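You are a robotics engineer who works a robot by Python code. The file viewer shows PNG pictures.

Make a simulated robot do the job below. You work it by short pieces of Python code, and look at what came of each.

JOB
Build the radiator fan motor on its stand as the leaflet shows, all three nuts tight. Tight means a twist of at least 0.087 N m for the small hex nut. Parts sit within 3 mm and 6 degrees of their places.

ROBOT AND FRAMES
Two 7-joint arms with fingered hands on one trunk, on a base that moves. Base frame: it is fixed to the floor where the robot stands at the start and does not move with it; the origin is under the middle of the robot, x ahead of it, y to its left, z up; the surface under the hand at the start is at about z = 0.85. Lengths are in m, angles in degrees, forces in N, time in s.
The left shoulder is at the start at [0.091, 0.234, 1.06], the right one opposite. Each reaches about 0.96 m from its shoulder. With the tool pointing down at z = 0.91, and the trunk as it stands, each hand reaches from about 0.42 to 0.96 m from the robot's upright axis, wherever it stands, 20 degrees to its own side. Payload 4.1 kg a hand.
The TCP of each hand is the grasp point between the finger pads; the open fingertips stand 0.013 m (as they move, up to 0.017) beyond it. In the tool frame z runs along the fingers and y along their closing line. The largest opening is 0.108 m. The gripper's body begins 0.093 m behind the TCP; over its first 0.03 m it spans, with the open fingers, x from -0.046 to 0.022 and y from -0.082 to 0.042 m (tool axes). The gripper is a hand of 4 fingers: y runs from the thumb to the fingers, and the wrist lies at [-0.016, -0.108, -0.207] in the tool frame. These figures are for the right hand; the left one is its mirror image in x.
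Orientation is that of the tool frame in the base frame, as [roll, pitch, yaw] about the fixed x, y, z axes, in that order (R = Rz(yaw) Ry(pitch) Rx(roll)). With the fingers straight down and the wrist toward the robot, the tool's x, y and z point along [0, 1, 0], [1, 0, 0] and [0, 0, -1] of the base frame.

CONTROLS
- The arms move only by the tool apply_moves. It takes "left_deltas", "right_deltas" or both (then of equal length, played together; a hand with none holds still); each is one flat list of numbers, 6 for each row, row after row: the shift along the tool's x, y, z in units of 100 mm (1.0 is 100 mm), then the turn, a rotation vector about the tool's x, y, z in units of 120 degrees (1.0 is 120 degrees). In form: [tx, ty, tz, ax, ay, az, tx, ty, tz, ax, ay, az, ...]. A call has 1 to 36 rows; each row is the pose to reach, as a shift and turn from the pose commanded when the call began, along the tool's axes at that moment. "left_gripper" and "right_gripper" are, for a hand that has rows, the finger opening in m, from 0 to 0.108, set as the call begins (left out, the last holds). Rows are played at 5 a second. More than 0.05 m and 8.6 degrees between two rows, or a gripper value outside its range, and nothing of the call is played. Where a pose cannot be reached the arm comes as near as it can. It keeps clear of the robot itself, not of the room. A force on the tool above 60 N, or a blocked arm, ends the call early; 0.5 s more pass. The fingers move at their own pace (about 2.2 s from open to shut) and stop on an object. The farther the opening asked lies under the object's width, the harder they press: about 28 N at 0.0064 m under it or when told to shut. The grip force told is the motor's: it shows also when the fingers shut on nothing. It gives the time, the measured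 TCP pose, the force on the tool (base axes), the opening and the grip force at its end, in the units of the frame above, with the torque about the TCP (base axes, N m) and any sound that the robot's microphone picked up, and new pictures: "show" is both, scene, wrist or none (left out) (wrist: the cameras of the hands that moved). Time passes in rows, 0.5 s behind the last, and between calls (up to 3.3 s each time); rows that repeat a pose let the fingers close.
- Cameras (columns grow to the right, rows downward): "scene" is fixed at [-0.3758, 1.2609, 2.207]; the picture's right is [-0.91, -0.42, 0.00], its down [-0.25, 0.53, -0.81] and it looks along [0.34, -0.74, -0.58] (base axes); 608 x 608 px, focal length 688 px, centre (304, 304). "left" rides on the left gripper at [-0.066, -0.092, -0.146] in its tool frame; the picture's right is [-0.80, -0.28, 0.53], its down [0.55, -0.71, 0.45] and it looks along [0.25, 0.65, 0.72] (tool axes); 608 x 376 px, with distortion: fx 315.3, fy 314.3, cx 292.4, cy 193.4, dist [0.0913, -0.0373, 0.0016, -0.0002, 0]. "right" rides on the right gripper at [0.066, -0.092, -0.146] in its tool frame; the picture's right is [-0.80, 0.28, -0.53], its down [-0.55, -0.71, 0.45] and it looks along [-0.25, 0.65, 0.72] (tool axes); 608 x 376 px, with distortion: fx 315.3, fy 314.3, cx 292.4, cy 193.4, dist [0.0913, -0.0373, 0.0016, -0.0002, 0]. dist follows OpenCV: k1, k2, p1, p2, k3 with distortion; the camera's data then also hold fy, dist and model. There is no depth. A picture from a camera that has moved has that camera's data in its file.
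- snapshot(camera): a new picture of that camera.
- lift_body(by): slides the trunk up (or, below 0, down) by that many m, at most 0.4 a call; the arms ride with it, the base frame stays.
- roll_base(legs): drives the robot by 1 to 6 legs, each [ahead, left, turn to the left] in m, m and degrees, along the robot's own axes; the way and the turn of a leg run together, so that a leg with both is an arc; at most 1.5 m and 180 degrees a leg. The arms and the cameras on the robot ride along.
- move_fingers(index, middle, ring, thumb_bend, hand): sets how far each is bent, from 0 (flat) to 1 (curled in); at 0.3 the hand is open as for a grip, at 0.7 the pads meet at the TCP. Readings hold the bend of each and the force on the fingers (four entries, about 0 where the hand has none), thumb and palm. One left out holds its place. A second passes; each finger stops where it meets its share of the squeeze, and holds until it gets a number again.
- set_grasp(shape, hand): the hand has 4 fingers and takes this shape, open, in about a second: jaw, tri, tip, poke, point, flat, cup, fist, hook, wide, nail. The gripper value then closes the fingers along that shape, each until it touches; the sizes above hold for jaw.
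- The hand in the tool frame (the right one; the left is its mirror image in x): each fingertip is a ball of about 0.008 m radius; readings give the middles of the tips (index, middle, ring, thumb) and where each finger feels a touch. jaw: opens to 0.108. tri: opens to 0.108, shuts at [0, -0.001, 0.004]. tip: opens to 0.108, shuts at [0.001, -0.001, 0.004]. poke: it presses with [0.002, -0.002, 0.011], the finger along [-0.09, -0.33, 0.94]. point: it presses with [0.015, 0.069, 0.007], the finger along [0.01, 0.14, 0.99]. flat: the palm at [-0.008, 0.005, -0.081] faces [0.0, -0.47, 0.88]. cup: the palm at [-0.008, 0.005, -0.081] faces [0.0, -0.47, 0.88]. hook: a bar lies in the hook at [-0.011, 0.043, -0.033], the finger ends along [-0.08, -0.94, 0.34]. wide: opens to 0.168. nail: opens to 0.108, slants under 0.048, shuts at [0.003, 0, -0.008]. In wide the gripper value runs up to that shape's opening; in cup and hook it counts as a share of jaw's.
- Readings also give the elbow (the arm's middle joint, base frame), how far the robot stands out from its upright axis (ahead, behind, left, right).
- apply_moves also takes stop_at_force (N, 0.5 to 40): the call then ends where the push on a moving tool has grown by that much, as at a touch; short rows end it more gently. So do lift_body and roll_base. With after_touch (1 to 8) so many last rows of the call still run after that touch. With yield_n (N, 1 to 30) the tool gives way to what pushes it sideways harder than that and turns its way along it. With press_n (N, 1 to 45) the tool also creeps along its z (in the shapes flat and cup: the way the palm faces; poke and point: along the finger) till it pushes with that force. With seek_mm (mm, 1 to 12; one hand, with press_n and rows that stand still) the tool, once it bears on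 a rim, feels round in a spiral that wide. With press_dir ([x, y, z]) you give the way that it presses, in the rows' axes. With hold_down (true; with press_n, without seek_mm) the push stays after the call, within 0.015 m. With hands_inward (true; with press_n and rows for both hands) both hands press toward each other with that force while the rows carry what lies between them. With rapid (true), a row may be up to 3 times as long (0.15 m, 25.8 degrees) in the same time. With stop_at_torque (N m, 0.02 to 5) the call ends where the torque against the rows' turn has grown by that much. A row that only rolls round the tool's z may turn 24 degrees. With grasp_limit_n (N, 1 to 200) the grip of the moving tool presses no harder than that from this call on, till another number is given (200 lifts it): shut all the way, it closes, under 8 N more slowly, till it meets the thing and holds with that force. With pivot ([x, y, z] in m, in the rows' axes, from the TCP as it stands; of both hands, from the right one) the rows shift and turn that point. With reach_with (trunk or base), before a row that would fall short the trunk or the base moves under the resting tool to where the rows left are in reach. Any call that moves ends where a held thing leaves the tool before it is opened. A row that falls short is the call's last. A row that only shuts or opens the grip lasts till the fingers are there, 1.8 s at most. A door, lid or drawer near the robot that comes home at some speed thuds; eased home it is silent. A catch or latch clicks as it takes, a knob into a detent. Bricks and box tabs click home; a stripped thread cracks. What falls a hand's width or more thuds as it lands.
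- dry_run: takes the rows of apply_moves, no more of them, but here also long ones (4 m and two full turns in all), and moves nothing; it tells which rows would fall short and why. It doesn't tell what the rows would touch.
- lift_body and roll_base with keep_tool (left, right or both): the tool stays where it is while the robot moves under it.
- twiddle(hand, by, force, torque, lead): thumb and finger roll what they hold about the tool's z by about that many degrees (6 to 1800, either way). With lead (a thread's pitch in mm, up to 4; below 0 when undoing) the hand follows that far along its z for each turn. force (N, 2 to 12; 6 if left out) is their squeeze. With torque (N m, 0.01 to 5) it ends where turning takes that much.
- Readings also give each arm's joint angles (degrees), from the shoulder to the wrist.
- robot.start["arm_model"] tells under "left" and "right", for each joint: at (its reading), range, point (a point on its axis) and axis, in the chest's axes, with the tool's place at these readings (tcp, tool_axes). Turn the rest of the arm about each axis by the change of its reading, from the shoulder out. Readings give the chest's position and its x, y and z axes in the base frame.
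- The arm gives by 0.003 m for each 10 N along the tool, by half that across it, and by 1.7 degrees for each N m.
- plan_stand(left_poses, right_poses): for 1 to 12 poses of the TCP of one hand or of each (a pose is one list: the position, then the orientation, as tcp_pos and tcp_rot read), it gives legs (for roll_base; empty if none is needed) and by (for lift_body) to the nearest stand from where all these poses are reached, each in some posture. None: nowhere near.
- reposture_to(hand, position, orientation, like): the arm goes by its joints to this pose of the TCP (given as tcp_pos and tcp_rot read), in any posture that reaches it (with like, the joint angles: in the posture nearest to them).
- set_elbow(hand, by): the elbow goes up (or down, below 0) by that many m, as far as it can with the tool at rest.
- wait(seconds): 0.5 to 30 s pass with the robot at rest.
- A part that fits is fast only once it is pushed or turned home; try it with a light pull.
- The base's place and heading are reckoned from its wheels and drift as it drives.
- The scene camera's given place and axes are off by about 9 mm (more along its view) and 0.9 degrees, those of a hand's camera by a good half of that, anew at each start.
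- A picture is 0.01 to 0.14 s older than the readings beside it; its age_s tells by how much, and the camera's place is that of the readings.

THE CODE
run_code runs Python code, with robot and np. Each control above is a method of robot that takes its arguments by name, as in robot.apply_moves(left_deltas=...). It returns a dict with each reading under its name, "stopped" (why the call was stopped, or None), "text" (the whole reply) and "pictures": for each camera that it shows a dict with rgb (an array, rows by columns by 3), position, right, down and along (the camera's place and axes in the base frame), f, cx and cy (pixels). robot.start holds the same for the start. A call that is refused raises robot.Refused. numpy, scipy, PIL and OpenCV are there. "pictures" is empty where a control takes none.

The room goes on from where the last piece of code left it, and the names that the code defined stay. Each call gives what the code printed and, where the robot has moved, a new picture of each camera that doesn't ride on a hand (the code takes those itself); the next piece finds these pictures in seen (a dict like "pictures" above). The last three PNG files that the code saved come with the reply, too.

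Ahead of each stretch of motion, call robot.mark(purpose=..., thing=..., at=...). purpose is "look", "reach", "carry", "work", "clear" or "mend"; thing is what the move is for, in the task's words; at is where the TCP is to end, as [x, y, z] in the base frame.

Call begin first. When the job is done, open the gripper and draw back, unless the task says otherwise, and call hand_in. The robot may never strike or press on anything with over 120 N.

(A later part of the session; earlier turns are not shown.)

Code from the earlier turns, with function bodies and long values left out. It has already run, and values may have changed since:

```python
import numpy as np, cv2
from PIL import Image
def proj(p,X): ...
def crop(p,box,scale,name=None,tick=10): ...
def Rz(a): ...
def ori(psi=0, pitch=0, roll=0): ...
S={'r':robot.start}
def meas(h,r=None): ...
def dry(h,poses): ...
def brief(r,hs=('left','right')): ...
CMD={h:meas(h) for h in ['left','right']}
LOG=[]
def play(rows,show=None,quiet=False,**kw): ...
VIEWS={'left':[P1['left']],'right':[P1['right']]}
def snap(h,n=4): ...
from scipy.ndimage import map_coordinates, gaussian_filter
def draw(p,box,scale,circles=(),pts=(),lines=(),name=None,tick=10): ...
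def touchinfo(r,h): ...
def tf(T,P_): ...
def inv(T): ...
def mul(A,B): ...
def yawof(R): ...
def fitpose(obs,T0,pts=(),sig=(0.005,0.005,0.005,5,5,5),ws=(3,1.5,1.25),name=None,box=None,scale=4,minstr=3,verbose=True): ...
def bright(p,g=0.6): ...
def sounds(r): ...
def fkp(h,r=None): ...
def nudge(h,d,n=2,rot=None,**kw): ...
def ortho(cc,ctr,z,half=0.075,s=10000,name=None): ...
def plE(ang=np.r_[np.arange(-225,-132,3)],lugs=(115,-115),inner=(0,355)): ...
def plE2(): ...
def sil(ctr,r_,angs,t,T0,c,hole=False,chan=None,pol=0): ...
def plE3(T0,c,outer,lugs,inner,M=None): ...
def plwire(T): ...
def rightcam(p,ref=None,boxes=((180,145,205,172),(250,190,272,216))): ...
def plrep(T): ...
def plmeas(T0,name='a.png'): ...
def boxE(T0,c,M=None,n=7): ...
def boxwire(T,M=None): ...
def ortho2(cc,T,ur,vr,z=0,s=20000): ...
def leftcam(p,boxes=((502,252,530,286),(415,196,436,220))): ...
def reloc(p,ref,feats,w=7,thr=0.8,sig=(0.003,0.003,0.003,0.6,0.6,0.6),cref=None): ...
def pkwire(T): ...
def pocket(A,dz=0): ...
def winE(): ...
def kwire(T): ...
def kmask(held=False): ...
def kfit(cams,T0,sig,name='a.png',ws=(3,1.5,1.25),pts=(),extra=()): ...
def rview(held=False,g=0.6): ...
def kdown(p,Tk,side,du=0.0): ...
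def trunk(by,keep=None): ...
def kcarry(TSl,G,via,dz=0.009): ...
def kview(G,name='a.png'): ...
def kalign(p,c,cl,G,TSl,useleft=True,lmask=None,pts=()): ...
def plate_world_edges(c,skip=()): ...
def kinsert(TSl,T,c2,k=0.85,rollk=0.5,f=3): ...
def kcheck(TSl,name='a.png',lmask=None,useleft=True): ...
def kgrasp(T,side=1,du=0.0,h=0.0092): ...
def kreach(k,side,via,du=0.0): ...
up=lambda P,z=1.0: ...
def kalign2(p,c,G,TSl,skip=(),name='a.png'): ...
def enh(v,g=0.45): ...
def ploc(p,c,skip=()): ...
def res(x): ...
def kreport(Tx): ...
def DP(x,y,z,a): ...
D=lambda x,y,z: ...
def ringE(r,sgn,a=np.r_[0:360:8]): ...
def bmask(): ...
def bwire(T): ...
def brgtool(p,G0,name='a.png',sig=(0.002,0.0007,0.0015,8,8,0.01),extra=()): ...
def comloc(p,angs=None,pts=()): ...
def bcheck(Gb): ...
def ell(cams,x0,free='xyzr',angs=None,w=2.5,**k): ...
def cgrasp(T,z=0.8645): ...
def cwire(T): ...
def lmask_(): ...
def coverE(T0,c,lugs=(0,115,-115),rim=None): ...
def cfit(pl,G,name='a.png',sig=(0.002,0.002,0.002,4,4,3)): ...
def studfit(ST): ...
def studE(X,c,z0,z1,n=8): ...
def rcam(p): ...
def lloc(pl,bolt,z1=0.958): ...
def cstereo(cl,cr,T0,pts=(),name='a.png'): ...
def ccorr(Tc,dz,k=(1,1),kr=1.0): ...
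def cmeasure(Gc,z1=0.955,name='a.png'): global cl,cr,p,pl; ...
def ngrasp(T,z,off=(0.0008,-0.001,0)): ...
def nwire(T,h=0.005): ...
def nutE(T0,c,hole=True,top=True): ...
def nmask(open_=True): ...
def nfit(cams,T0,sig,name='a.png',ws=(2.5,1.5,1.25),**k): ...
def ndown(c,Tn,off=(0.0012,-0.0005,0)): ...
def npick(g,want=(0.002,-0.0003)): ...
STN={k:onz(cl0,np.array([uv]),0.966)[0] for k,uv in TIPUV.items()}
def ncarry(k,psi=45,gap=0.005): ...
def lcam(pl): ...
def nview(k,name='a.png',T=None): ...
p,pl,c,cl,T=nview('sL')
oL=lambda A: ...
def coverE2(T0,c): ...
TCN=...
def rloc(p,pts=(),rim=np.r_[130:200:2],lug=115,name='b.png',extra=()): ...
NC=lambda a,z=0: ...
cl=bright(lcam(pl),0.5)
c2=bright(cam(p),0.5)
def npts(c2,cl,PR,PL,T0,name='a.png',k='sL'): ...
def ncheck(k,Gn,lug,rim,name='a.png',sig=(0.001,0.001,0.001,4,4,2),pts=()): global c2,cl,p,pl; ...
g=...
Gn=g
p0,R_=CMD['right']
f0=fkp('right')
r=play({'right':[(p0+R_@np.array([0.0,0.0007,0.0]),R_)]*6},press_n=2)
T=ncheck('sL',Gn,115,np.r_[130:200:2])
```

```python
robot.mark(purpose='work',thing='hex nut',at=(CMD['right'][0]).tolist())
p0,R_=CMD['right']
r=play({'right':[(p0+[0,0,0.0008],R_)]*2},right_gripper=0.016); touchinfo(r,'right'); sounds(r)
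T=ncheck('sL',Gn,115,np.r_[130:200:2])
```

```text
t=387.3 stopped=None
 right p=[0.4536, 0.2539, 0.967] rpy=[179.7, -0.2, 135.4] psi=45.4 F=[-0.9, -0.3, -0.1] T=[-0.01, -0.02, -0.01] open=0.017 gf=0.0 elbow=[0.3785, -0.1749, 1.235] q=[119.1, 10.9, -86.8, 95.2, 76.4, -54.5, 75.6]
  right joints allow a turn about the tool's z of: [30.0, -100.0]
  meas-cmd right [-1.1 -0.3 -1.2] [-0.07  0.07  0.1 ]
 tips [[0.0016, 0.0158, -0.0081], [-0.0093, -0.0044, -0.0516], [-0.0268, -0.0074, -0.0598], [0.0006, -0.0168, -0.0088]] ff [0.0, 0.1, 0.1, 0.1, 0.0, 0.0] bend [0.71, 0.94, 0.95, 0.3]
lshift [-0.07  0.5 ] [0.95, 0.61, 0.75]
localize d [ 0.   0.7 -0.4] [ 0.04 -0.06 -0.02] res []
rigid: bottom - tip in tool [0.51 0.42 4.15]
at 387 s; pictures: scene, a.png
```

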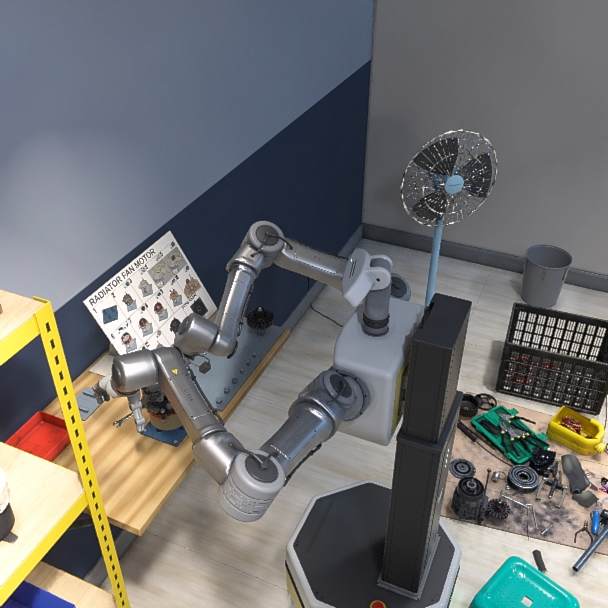

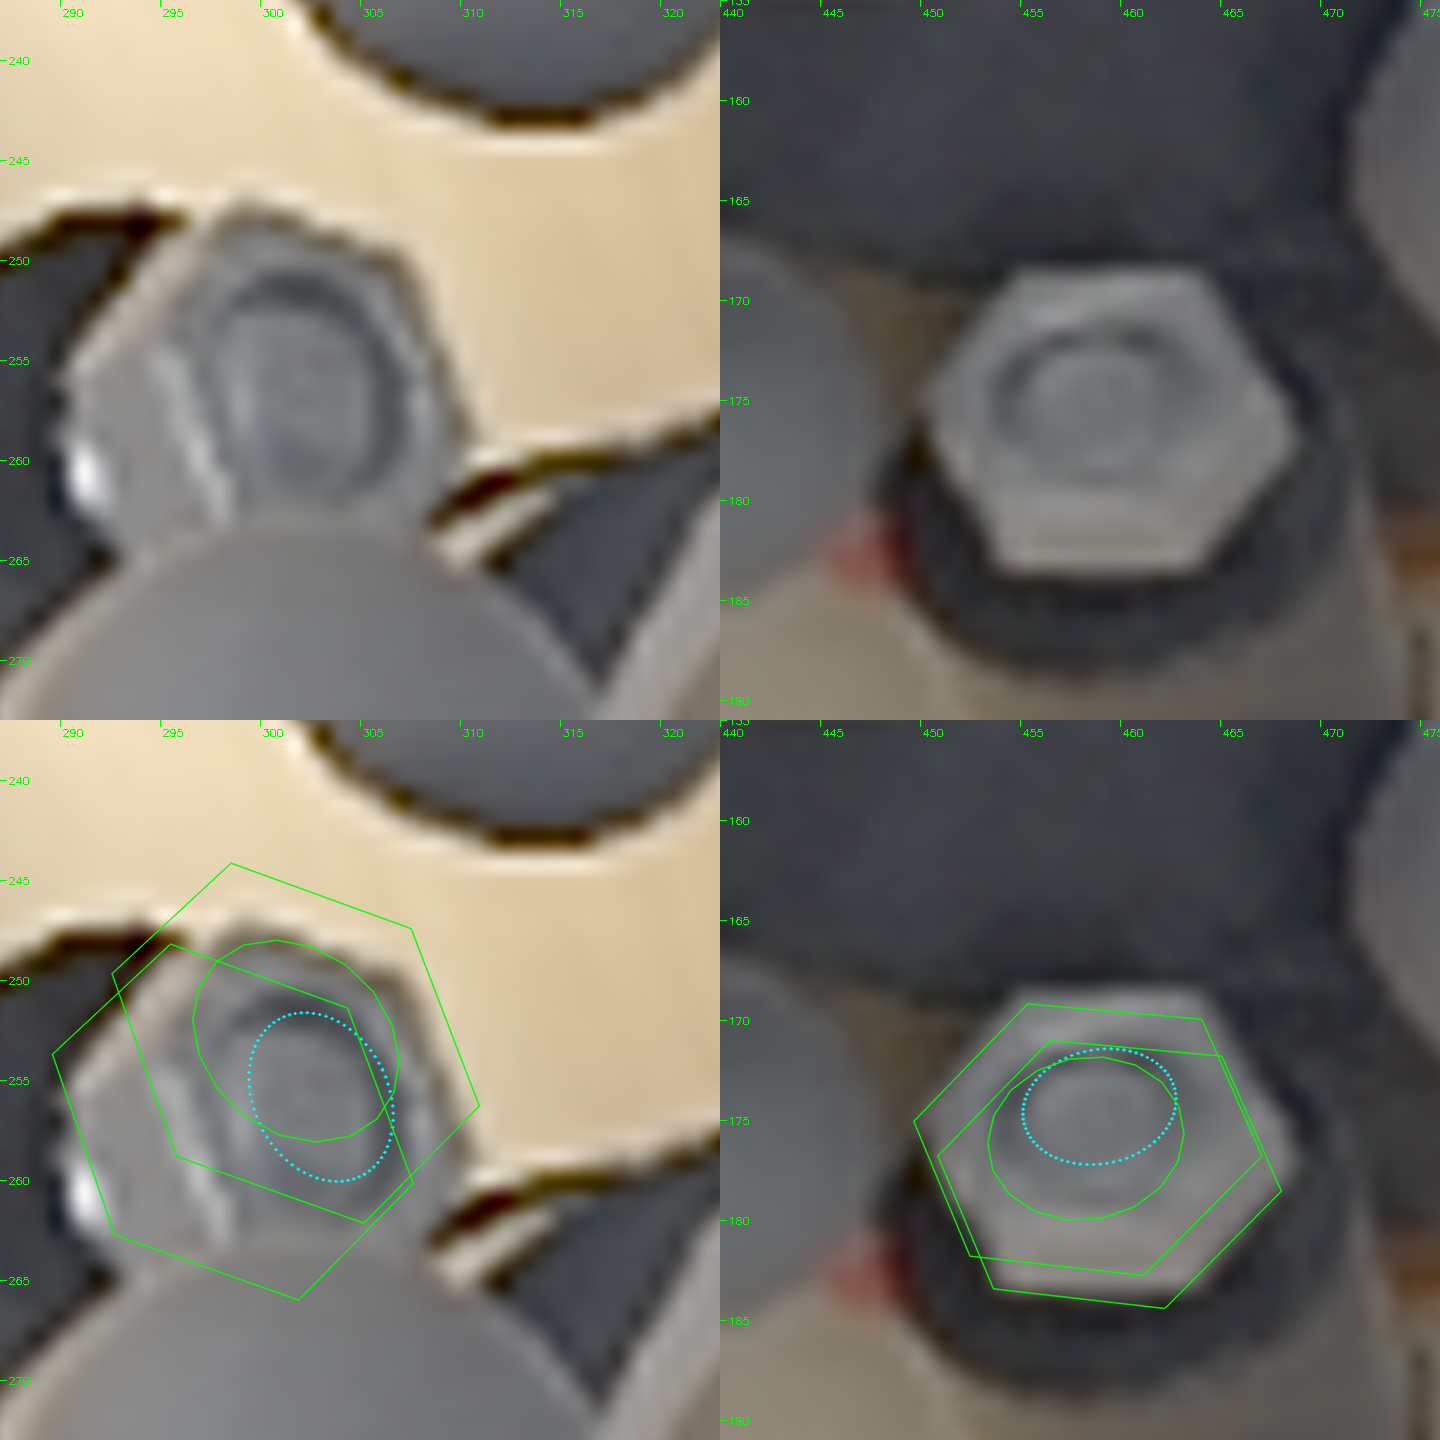

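```python
c2['emask']=nmask(); cv2.fillPoly(c2['emask'],[np.array([(283,275),(292,264),(300,261),(310,262),(318,272),(300,290)])],0)
Tn=nfit([c2,cl],(STN['sL'].copy(),Rz(56)),(0.001,0.001,0.001,3,3,8))
g=mul(inv(c2['T']),Tn); print('top in tool',(g[0]*1000).round(1),'above cover',round((Tn[0][2]-0.005-TCN[0][2])*1000,1))
```

```text
pose [0.4555 0.2566 0.9657] yaw 58.73 zaxis [ 3.88 -0.54] n 87 med px 0.21 sd [0.11 0.07 0.15] [1.37 1.03 1.86]
top in tool [0.  2.8 1.2] above cover 3.3
at 387 s; pictures: a.png
```

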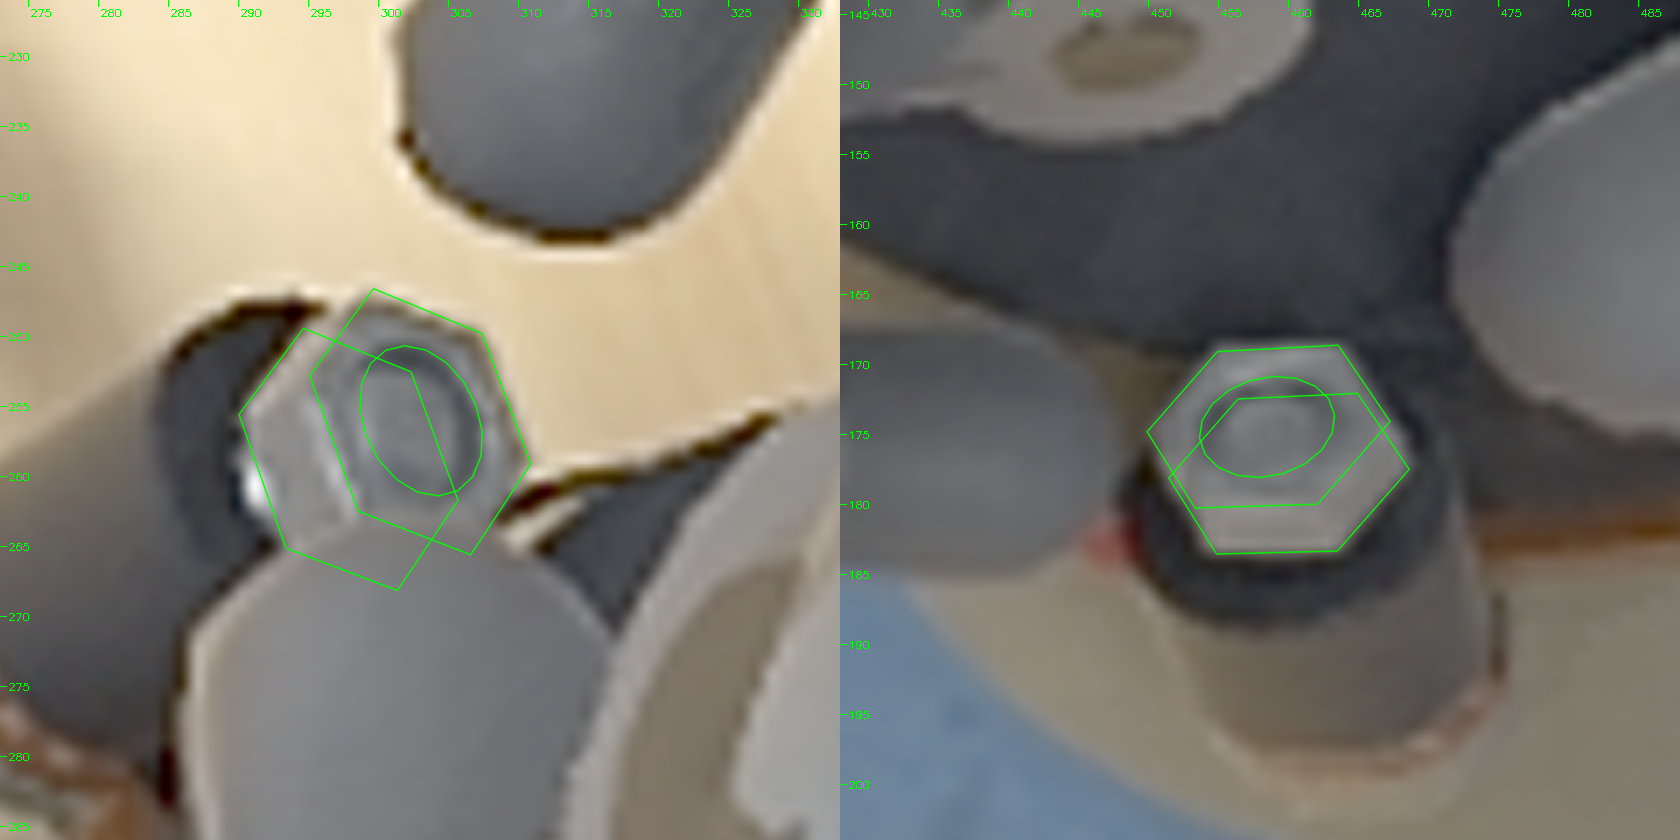

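```python
def ncentre(g,want=(0.0018,0.0003,-0.003)):
    p0,R_=CMD['right']; d=g[0]-np.array(want); f0=fkp('right')
    r=play({'right':[(p0+R_@(d*[0.9,0.9,0.4]),R_),(p0+R_@(d*[0.9,0.9,1]),R_)]},quiet=True); print('wanted',(d*1000).round(1),'fk',(R_.T@(fkp('right')-f0)*1000).round(1),r['right_force'])
def nstate(k,lug,rim,T0,sig=(0.0007,0.0007,0.0015,2,2,8),name='a.png',yaws=None):
    global p,pl,c2,cl
    p=snap('right'); pl=snap('left'); cl=bright(lcam(pl),0.5); c2=rloc(p,rim=rim,lug=lug,name=None)
    m=np.full((376,608),255,np.uint8); tips=S['r']['right_fingertips']
    for q in (c2,cl):
        m=np.full((376,608),255,np.uint8)
        for t_,dirn in ((tips[0],(0,0.75,-0.66)),(tips[3],(0,-0.9,-0.3))):
            for s_ in (0,0.005,0.01):
                X=tf(c2['T'],np.array(t_)+s_*np.array(dirn))[0]; u=proj(q,X)[0]; rad=np.linalg.norm(proj(q,X+0.0085*q['down'])[0]-u); cv2.circle(m,tuple(int(v) for v in u.round()),int(rad+0.5),0,-1)
        q['emask']=m
    best=None
    for y in (yaws if yaws is not None else [yawof(T0[1])]):
        T=fitpose([(c_,nutE((T0[0],Rz(y)),c_)) for c_ in (c2,cl)],(T0[0],Rz(y)),sig=sig,ws=(2,1.5,1.25),minstr=5,verbose=False); sc=0
        for c_ in (c2,cl):
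            for ed in nutE(T,c_,hole=False):
                uv=proj(c_,tf(T,ed['P'])); n=proj(c_,tf(T,ed['P']+ed['T']))-uv; n=np.c_[-n[:,1],n[:,0]]/np.linalg.norm(n,axis=1,keepdims=True); gr=c_['rgb'].mean(2)
                f=lambda w:map_coordinates(gr,[w[:,1],w[:,0]],order=1); ui=uv.round().astype(int); sc+=(np.minimum(np.abs(f(uv+0.7*n)-f(uv-0.7*n)),40)*(c_['emask'][ui[:,1],ui[:,0]]>0)).sum()
        if best is None or sc>best[0]: best=(sc,T)
    T=best[1]; g=mul(inv(c2['T']),T); ims=[]
    print('nut',T[0].round(4),'yaw %.1f'%(yawof(T[1])%60),'tilt',np.degrees(T[1][:2,2]).round(1),'top in tool',(g[0]*1000).round(1),'above cover',round((T[0][2]-0.005-TCN[0][2])*1000,1))
    for q in (c2,cl):
        u=proj(q,T[0])[0].round().astype(int); bx=(u[0]-22,u[1]-18,u[0]+22,u[1]+20); ims.append(np.vstack([crop(q,bx,16,tick=5),draw(q,bx,16,lines=nwire(T),tick=5)]))
    Image.fromarray(np.hstack(ims)).save(name); return T,g
def twid(**k):
    r=robot.twiddle(hand='right',**k); S['r']=r; LOG.append(r); CMD['right']=meas('right',r); brief(r,['right']); touchinfo(r,'right'); sounds(r)
    print([l for l in r['text'].split('\n') if not l.startswith(('left','right_','chest','trunk','robot x','stands','time'))]); return r
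ncentre(g)
RL_=np.r_[130:200:2]
Tn,g=nstate('sL',115,RL_,Tn)
```

```text
wanted [-1.8  2.5  4.2] fk [-1.3  1.8  3.5] [-0.4, 0.0, 0.1]
lshift [-0.03  0.74] [0.95, 0.57, 0.67]
localize d [-0.4  1.1 -0.2] [ 0.03 -0.04  0.05] res []
nut [0.4556 0.2565 0.9655] yaw 58.7 tilt [ 3.7 -0.6] top in tool [ 2.   0.6 -2.8] above cover 3.1
at 388 s; pictures: scene, a.png
```

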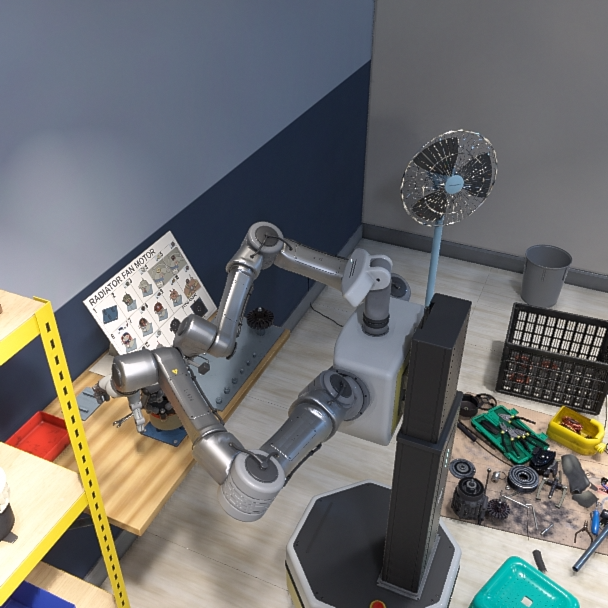

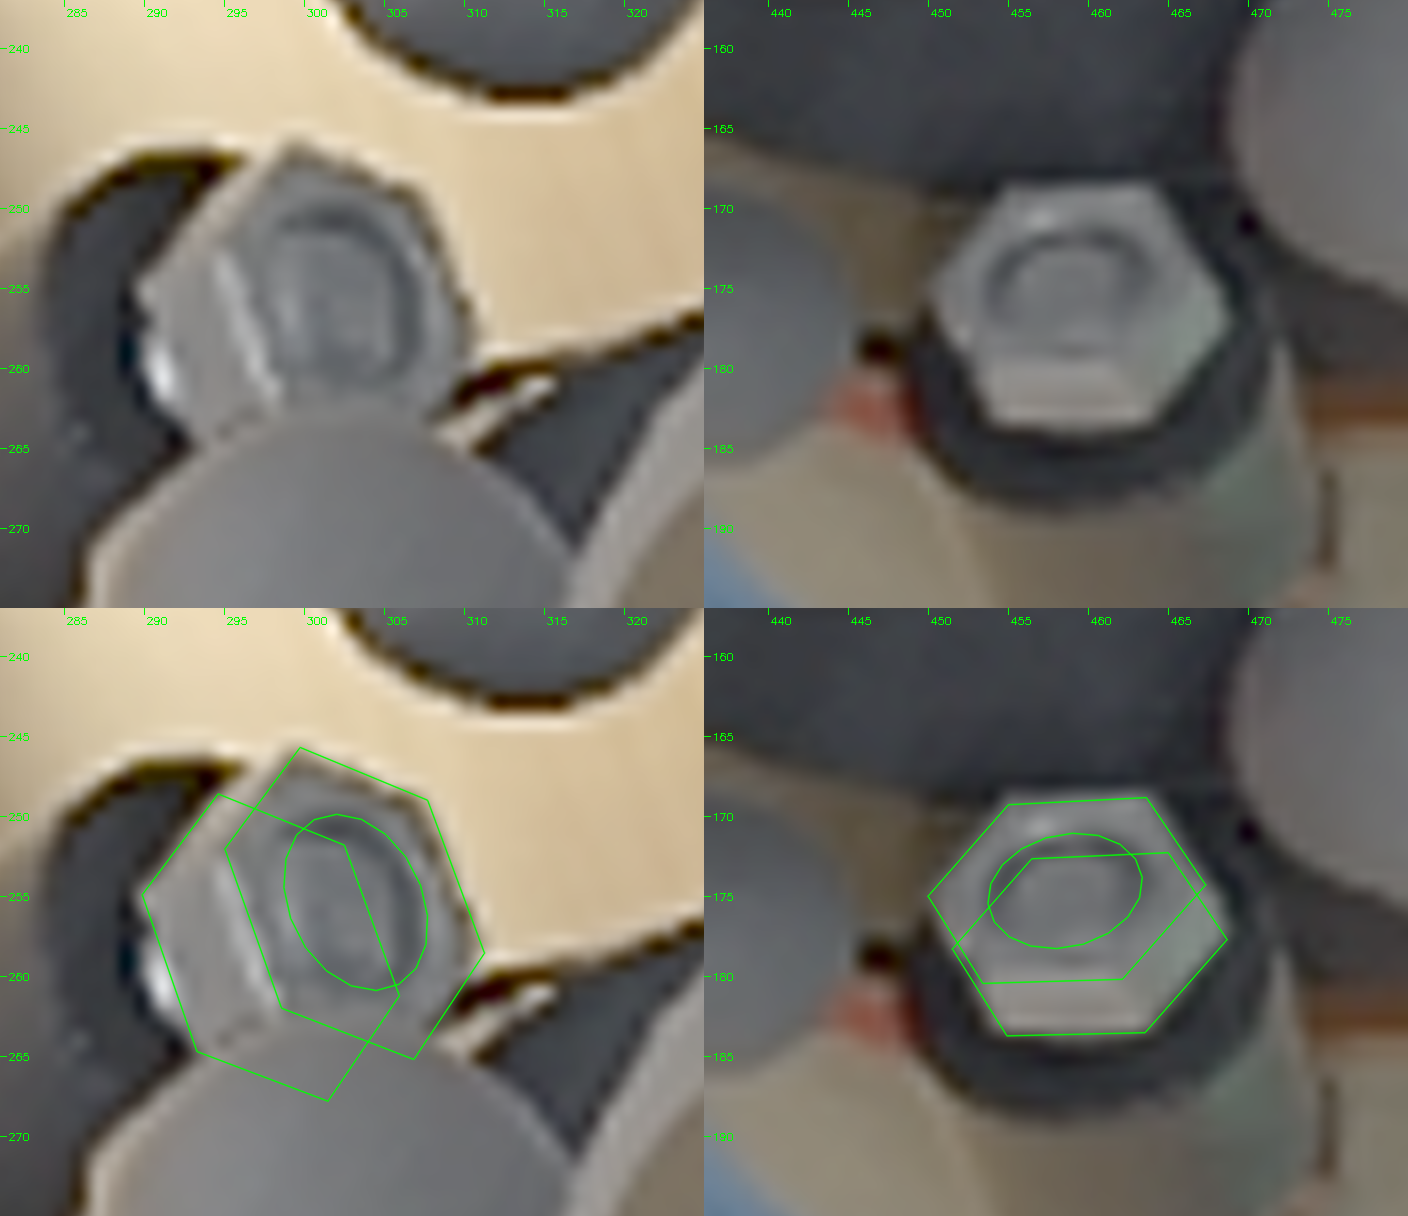

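```python
import inspect
Tn,g=nstate('sL',115,RL_,Tn,yaws=range(0,60,10))
```

```text
lshift [-0.03  0.74] [0.95, 0.57, 0.67]
localize d [-0.3  1.1 -0.2] [ 0.03 -0.01  0.1 ] res []
nut [0.4556 0.2565 0.9655] yaw 0.8 tilt [3.2 0. ] top in tool [ 2.   0.6 -2.8] above cover 3.1
at 388 s; pictures: a.png
```

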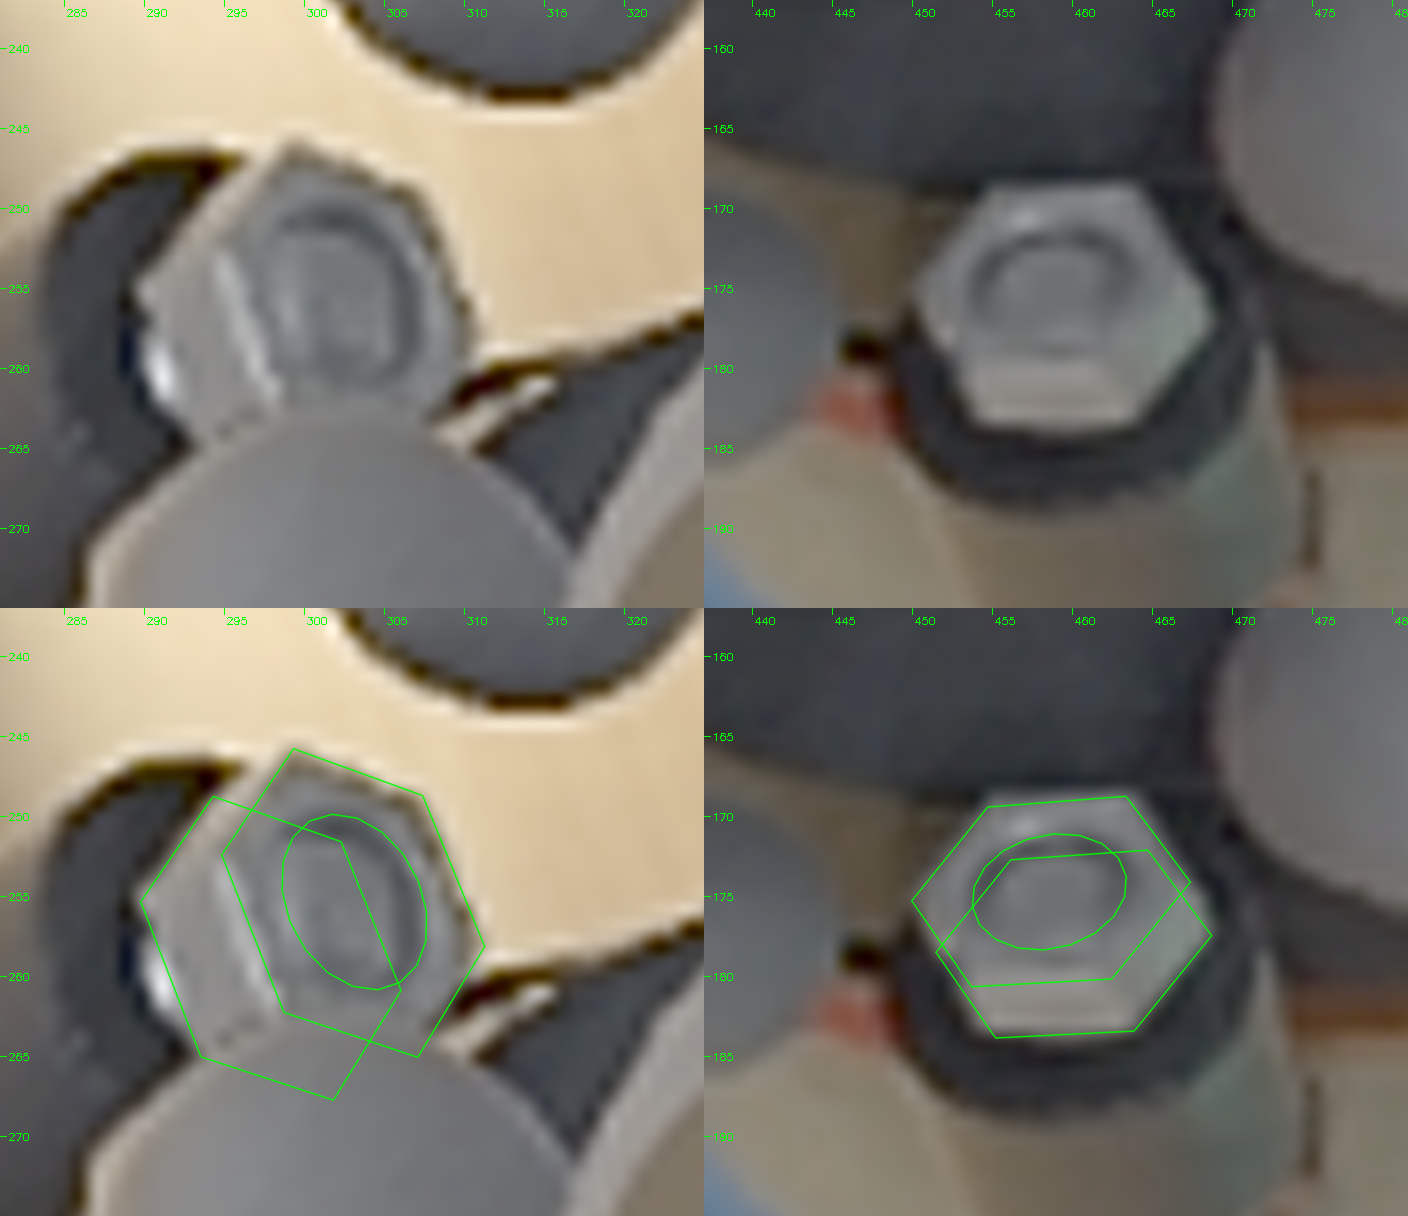

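```python
robot.mark(purpose='work',thing='first nut',at=[0.4566,0.2542,0.9604])
r=twid(by=360,lead=1,force=6,torque=0.12)
Tn,g=nstate('sL',115,RL_,(Tn[0]-[0,0,0.001],Tn[1]),yaws=range(0,60,10))
```

```text
t=407.8 stopped=the grip shut on nothing
 right p=[0.4548, 0.2549, 0.9662] rpy=[179.7, -0.3, -164.6] psi=105.4 F=[-0.1, 1.3, 0.7] T=[0.03, 0.06, -0.01] open=0.0008 gf=5.1 elbow=[0.407, -0.1794, 1.1418] q=[103.7, 6.7, -65.5, 76.1, 108.3, -60.7, -16.2]
  left_mean force: [0.17, -0.02, -0.09]
  right_mean force: [-0.07, 1.38, -0.02]
  right_touch: [[-0.0018, 0.0073, -0.0001], None, None, [-0.0023, -0.0027, 0.0001]]
  fingers rolled: 60.0
  strokes: 1
 tips [[0.0025, 0.0113, -0.0072], [-0.0098, -0.0022, -0.0628], [-0.0271, -0.0049, -0.0711], [0.0023, -0.0096, -0.0079]] ff [6.6, 0.0, 0.0, 0.0, 4.9, 0.0] bend [0.72, 1.0, 1.0, 0.27]
['fingers rolled: 60.0', 'strokes: 1', 'stopped: the grip shut on nothing']
lshift [-0.05  0.26] [0.97, 0.45, 0.86]
localize d [ 0.5  0.4 -0.4] [0.   0.01 0.03] res []
nut [0.4552 0.2566 0.9646] yaw 57.2 tilt [ 0.1 -0.1] top in tool [-0.3  1.5  1.4] above cover 2.2
at 408 s; pictures: scene, a.png
```

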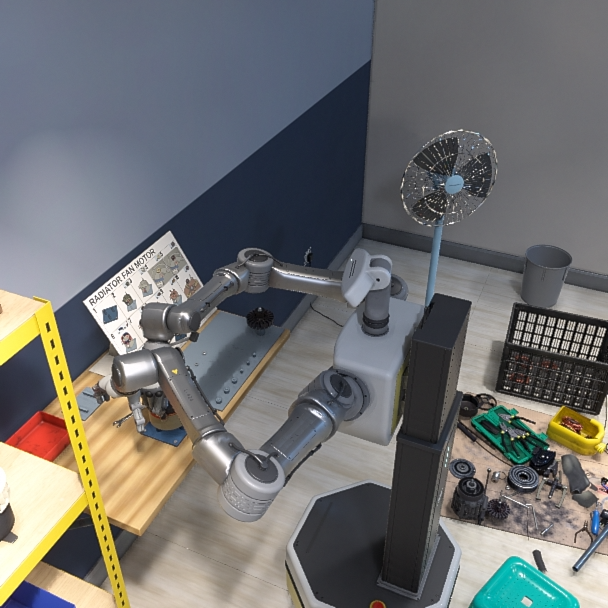

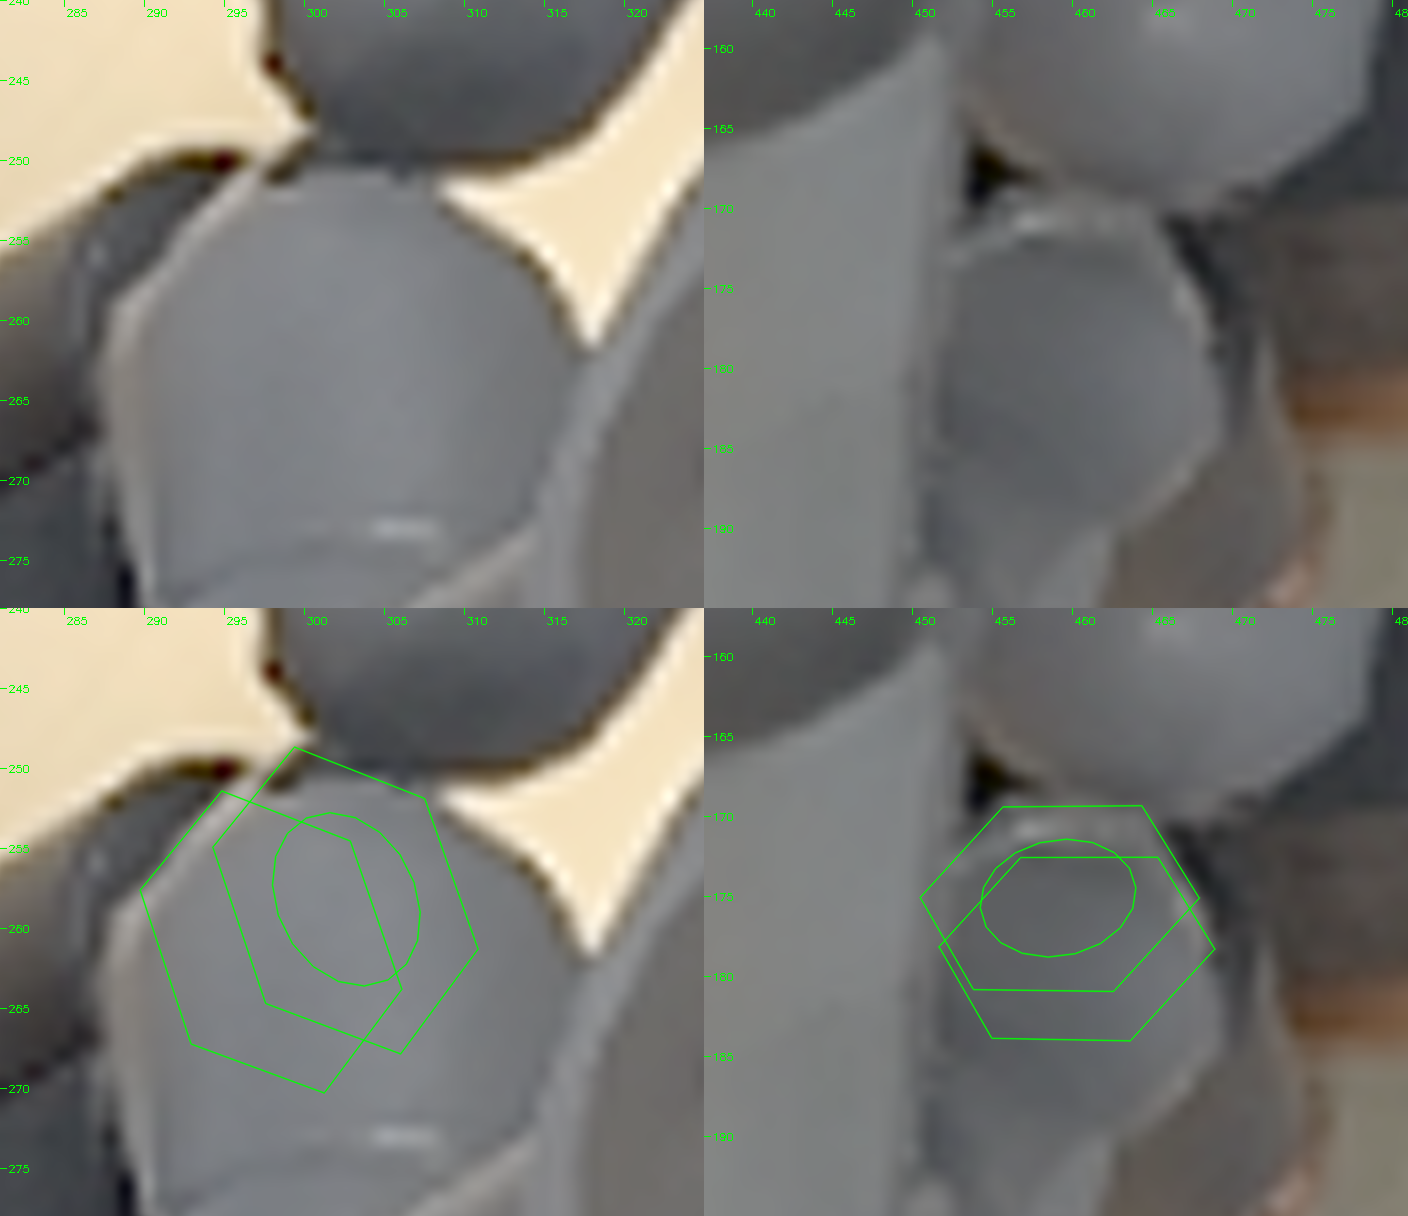

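```python
print(r['text'])
Image.fromarray(np.hstack([bright(p,0.5)['rgb'],bright(pl,0.5)['rgb']]).astype(np.uint8)).resize((1824,564),Image.BICUBIC).save('b.png')
print(fkp('right'), c2['T'])
```

```text
time_s: 407.8
left_tcp_pos: [0.4624, 0.3734, 1.0611]
left_tcp_rot: [-179.8, 0.0, 67.6]
left_force: [-0.1, 0.5, 0.1]
left_mean force: [0.17, -0.02, -0.09]
left_wrist_torque: [0.0, 0.03, 0.02]
left_opening: 0.1232
left_gripper_force: 0.1
left_shape: wide
left_bend: [0.23, 0.25, 0.24, 0.03]
left_finger forces: [0.0, 0.0, 0.0, 0.0, 0.0, 0.0]
left_fingertips: [[-0.0085, 0.0709, 0.0], [0.01, 0.072, -0.0024], [0.0278, 0.0715, -0.0056], [0.0097, -0.0715, -0.0037]]
left_joint angles: [125.0, 112.6, -102.7, 123.3, 107.1, -64.9, 12.7]
left_elbow: [0.047, 0.5279, 1.1857]
right_tcp_pos: [0.4548, 0.2549, 0.9662]
right_tcp_rot: [179.7, -0.3, -164.6]
right_force: [-0.1, 1.3, 0.7]
right_mean force: [-0.07, 1.38, -0.02]
right_wrist_torque: [0.03, 0.06, -0.01]
right_opening: 0.0008
right_gripper_force: 5.1
right_shape: nail
right_bend: [0.72, 1.0, 1.0, 0.27]
right_finger forces: [6.6, 0.0, 0.0, 0.0, 4.9, 0.0]
right_fingertips: [[0.0025, 0.0113, -0.0072], [-0.0098, -0.0022, -0.0628], [-0.0271, -0.0049, -0.0711], [0.0023, -0.0096, -0.0079]]
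right_touch: [[-0.0018, 0.0073, -0.0001], -, -, [-0.0023, -0.0027, 0.0001]]
right_joint angles: [103.7, 6.7, -65.5, 76.1, 108.3, -60.7, -16.2]
right_elbow: [0.407, -0.1794, 1.1418]
trunk travel left (down, up): [-0.555, 0.385]
robot x, y, heading: [-0.0406, -0.0697, 0.1]
stands out: [0.593, 0.289, 0.682, 0.312]
chest position: [-0.0372, -0.0691, 1.0478]
chest axes: [[1.0, -0.0008, -0.0034], [0.0008, 1.0, -0.0031], [0.0034, 0.0031, 1.0]]
fingers rolled: 60.0
strokes: 1
stopped: the grip shut on nothing
[0.45019637 0.25438199 0.9678058 ] (array([0.45541429, 0.25507184, 0.96602623]), array([[-0.96395333, -0.26598484, -0.00678541],
       [-0.26601267,  0.96396289,  0.00357946],
       [ 0.0055888 ,  0.00525543, -0.99997057]]))
at 408 s; pictures: b.png
```

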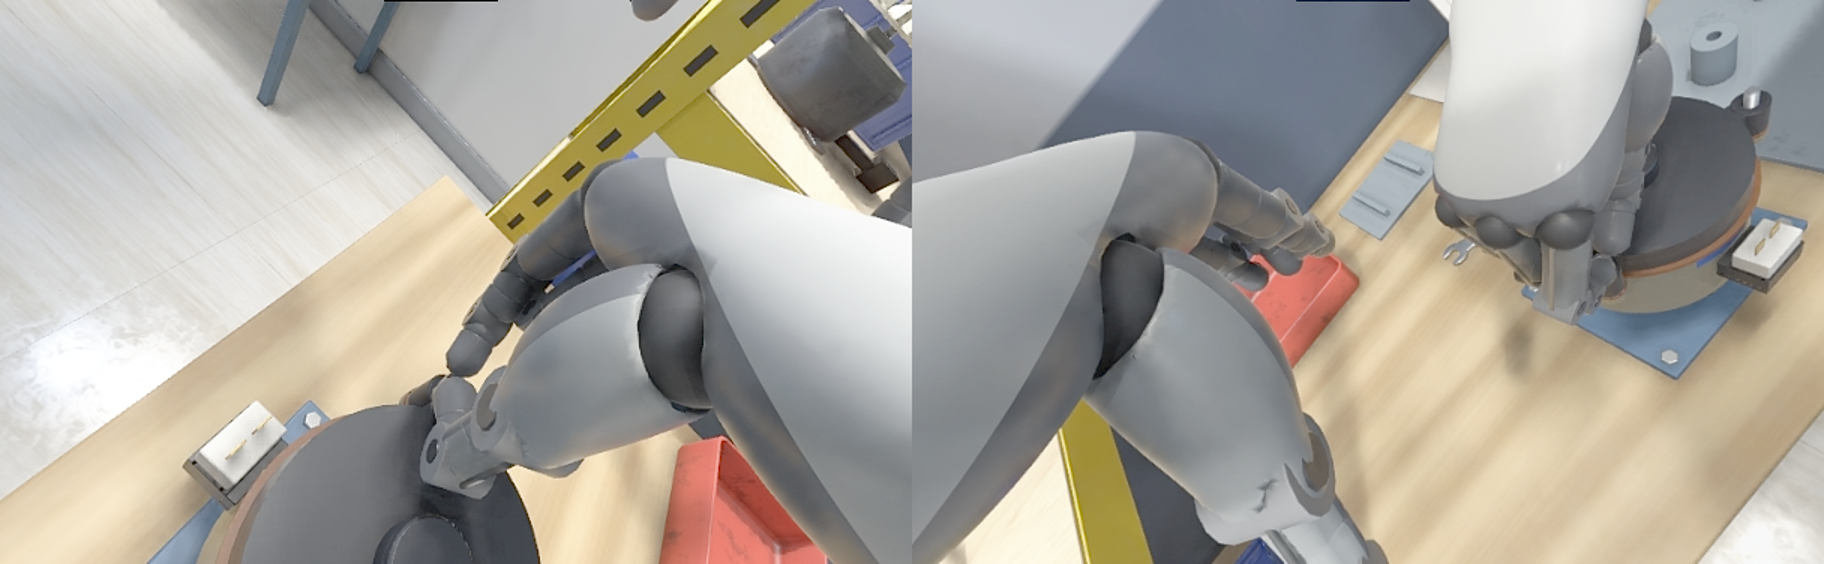

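```python
print({k:v for k,v in robot.start['arm_model']['right'].items() if k!='joints'} if isinstance(robot.start['arm_model']['right'],dict) else '')
am=robot.start['arm_model']['right']; print(am)
p0,R_=CMD['right']
for k,ax in (('sL',(0.4556,0.2565)),):
    for end in (15,0,-15,-30,-45):
        ps=[(np.r_[ax,0.962],ori(a,0)) for a in np.arange(105,end-1,-7.5)]
        print(end,dry('right',ps)[:300])
    for end in (135,150,165):
        ps=[(np.r_[ax,0.962],ori(a,0)) for a in np.arange(105,end+1,7.5)]
        print(end,dry('right',ps)[:300])
print(list(VIEWS.keys()) if isinstance(VIEWS,dict) else len(VIEWS))
```

```text
{'at': [79.78, 74.28, -40.56, 106.41, -100.9, 93.57, -131.89], 'range': [[-66.0, 170.0], [-23.0, 147.0], [-147.0, 147.0], [2.0, 144.0], [-164.0, 164.0], [-115.0, 115.0], [-172.0, 172.0]], 'point': [[0.0657, -0.1656, 0.0006], [0.0871, -0.2339, 0.0178], [0.1484, -0.3292, 0.036], [0.3127, -0.5351, 0.0948], [0.3867, -0.4771, 0.1522], [0.4586, -0.2668, 0.2247], [0.492, -0.2668, 0.181]], 'axis': [[-0.0012, -0.9553, 0.2956], [-0.1736, -0.2909, -0.9409], [0.534, -0.8306, 0.1583], [-0.5158, -0.1717, 0.8393], [0.4918, 0.7429, 0.4542], [-0.5913, 0.6678, -0.4521], [0.6073, -0.0002, -0.7945]], 'slides': [False, False, False, False, False, False, False], 'tcp': [0.5682, -0.2506, 0.0185], 'tool_axes': [[0.0002, 1.0, -0.0001], [1.0, -0.0002, 0.0068], [0.0068, -0.0001, -1.0]]}
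{'at': [79.78, 74.28, -40.56, 106.41, -100.9, 93.57, -131.89], 'range': [[-66.0, 170.0], [-23.0, 147.0], [-147.0, 147.0], [2.0, 144.0], [-164.0, 164.0], [-115.0, 115.0], [-172.0, 172.0]], 'point': [[0.0657, -0.1656, 0.0006], [0.0871, -0.2339, 0.0178], [0.1484, -0.3292, 0.036], [0.3127, -0.5351, 0.0948], [0.3867, -0.4771, 0.1522], [0.4586, -0.2668, 0.2247], [0.492, -0.2668, 0.181]], 'axis': [[-0.0012, -0.9553, 0.2956], [-0.1736, -0.2909, -0.9409], [0.534, -0.8306, 0.1583], [-0.5158, -0.1717, 0.8393], [0.4918, 0.7429, 0.4542], [-0.5913, 0.6678, -0.4521], [0.6073, -0.0002, -0.7945]], 'slides': [False, False, False, False, False, False, False], 'tcp': [0.5682, -0.2506, 0.0185], 'tool_axes': [[0.0002, 1.0, -0.0001], [1.0, -0.0002, 0.0068], [0.0068, -0.0001, -1.0]]}
15 every row is in reach
right fingertips at the last pose, as now bent (base frame): [[0.466, 0.262, 0.969], [0.456, 0.247, 1.025], [0.458, 0.229, 1.033], [0.447, 0.256, 0.97]]
0 every row is in reach
right fingertips at the last pose, as now bent (base frame): [[0.467, 0.259, 0.969], [0.454, 0.247, 1.025], [0.451, 0.229, 1.033], [0.447, 0.258, 0.97]]
-15 every row is in reach
right fingertips at the last pose, as now bent (base frame): [[0.467, 0.256, 0.969], [0.452, 0.248, 1.025], [0.444, 0.231, 1.033], [0.448, 0.26, 0.97]]
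-30 right hand would fall short: row 19 (row 19: the arm would meet the robot's body; short by 0.001 m and 8.0 degrees; no clear posture reaches the last pose from here; it does with the base 0.071 m ahead and 0.071 to the left; it does with the tool turned by [14.0, 4.0, 0.0] degrees about the base axe
-45 right hand would fall short: row 19, 20, 21 (row 19: the arm would meet the robot's body; short by 0.001 m and 8.0 degrees; no clear posture reaches the last pose from here; it does with the base 0.071 m ahead and 0.071 to the left; it does with the tool turned by [15.0, 0.0, 0.0] degrees about the 
135 every row is in reach
right fingertips at the last pose, as now bent (base frame): [[0.446, 0.262, 0.969], [0.464, 0.261, 1.025], [0.479, 0.272, 1.033], [0.461, 0.248, 0.97]]
150 right hand would fall short: row 7 (row 7: the arm would meet the robot's body; short by 0.0 m and 5.0 degrees; the last pose is in reach with the trunk moved by 0.1 m; with reach_with the robot looks for a place from which the rows are in reach)
right fingertips at the last pose, as now bent (base 
165 right hand would fall short: row 7, 8, 9 (row 7: the arm would meet the robot's body; short by 0.0 m and 5.0 degrees; no clear posture reaches the last pose from here; it does with the base 0.071 m ahead and 0.071 to the left; it does with the tool turned by [29.0, -8.0, 0.0] degrees about the base 
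['left', 'right']
at 408 s; pictures: scene
```

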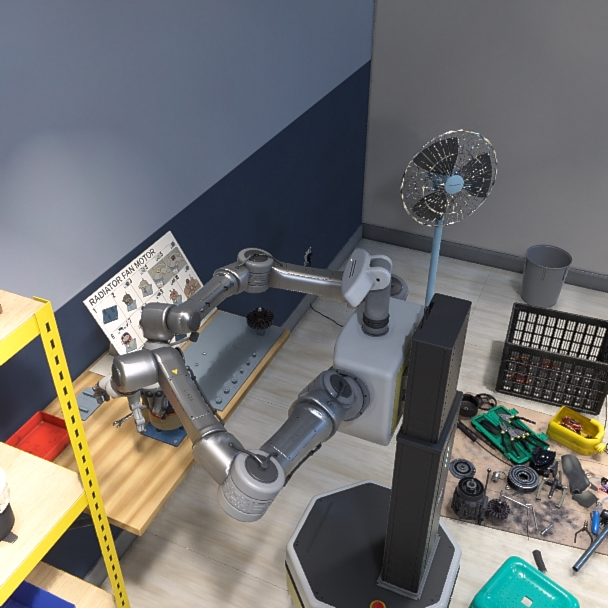

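```python
cb=bright(c2,0.5)
Image.fromarray(crop(cb,(240,225,380,376),8,tick=10)).save('a.png')
Image.fromarray(crop(bright(cl,0.4),(400,100,520,225),8,tick=10)).save('b.png')
```

```text
at 408 s; pictures: a.png, b.png
```

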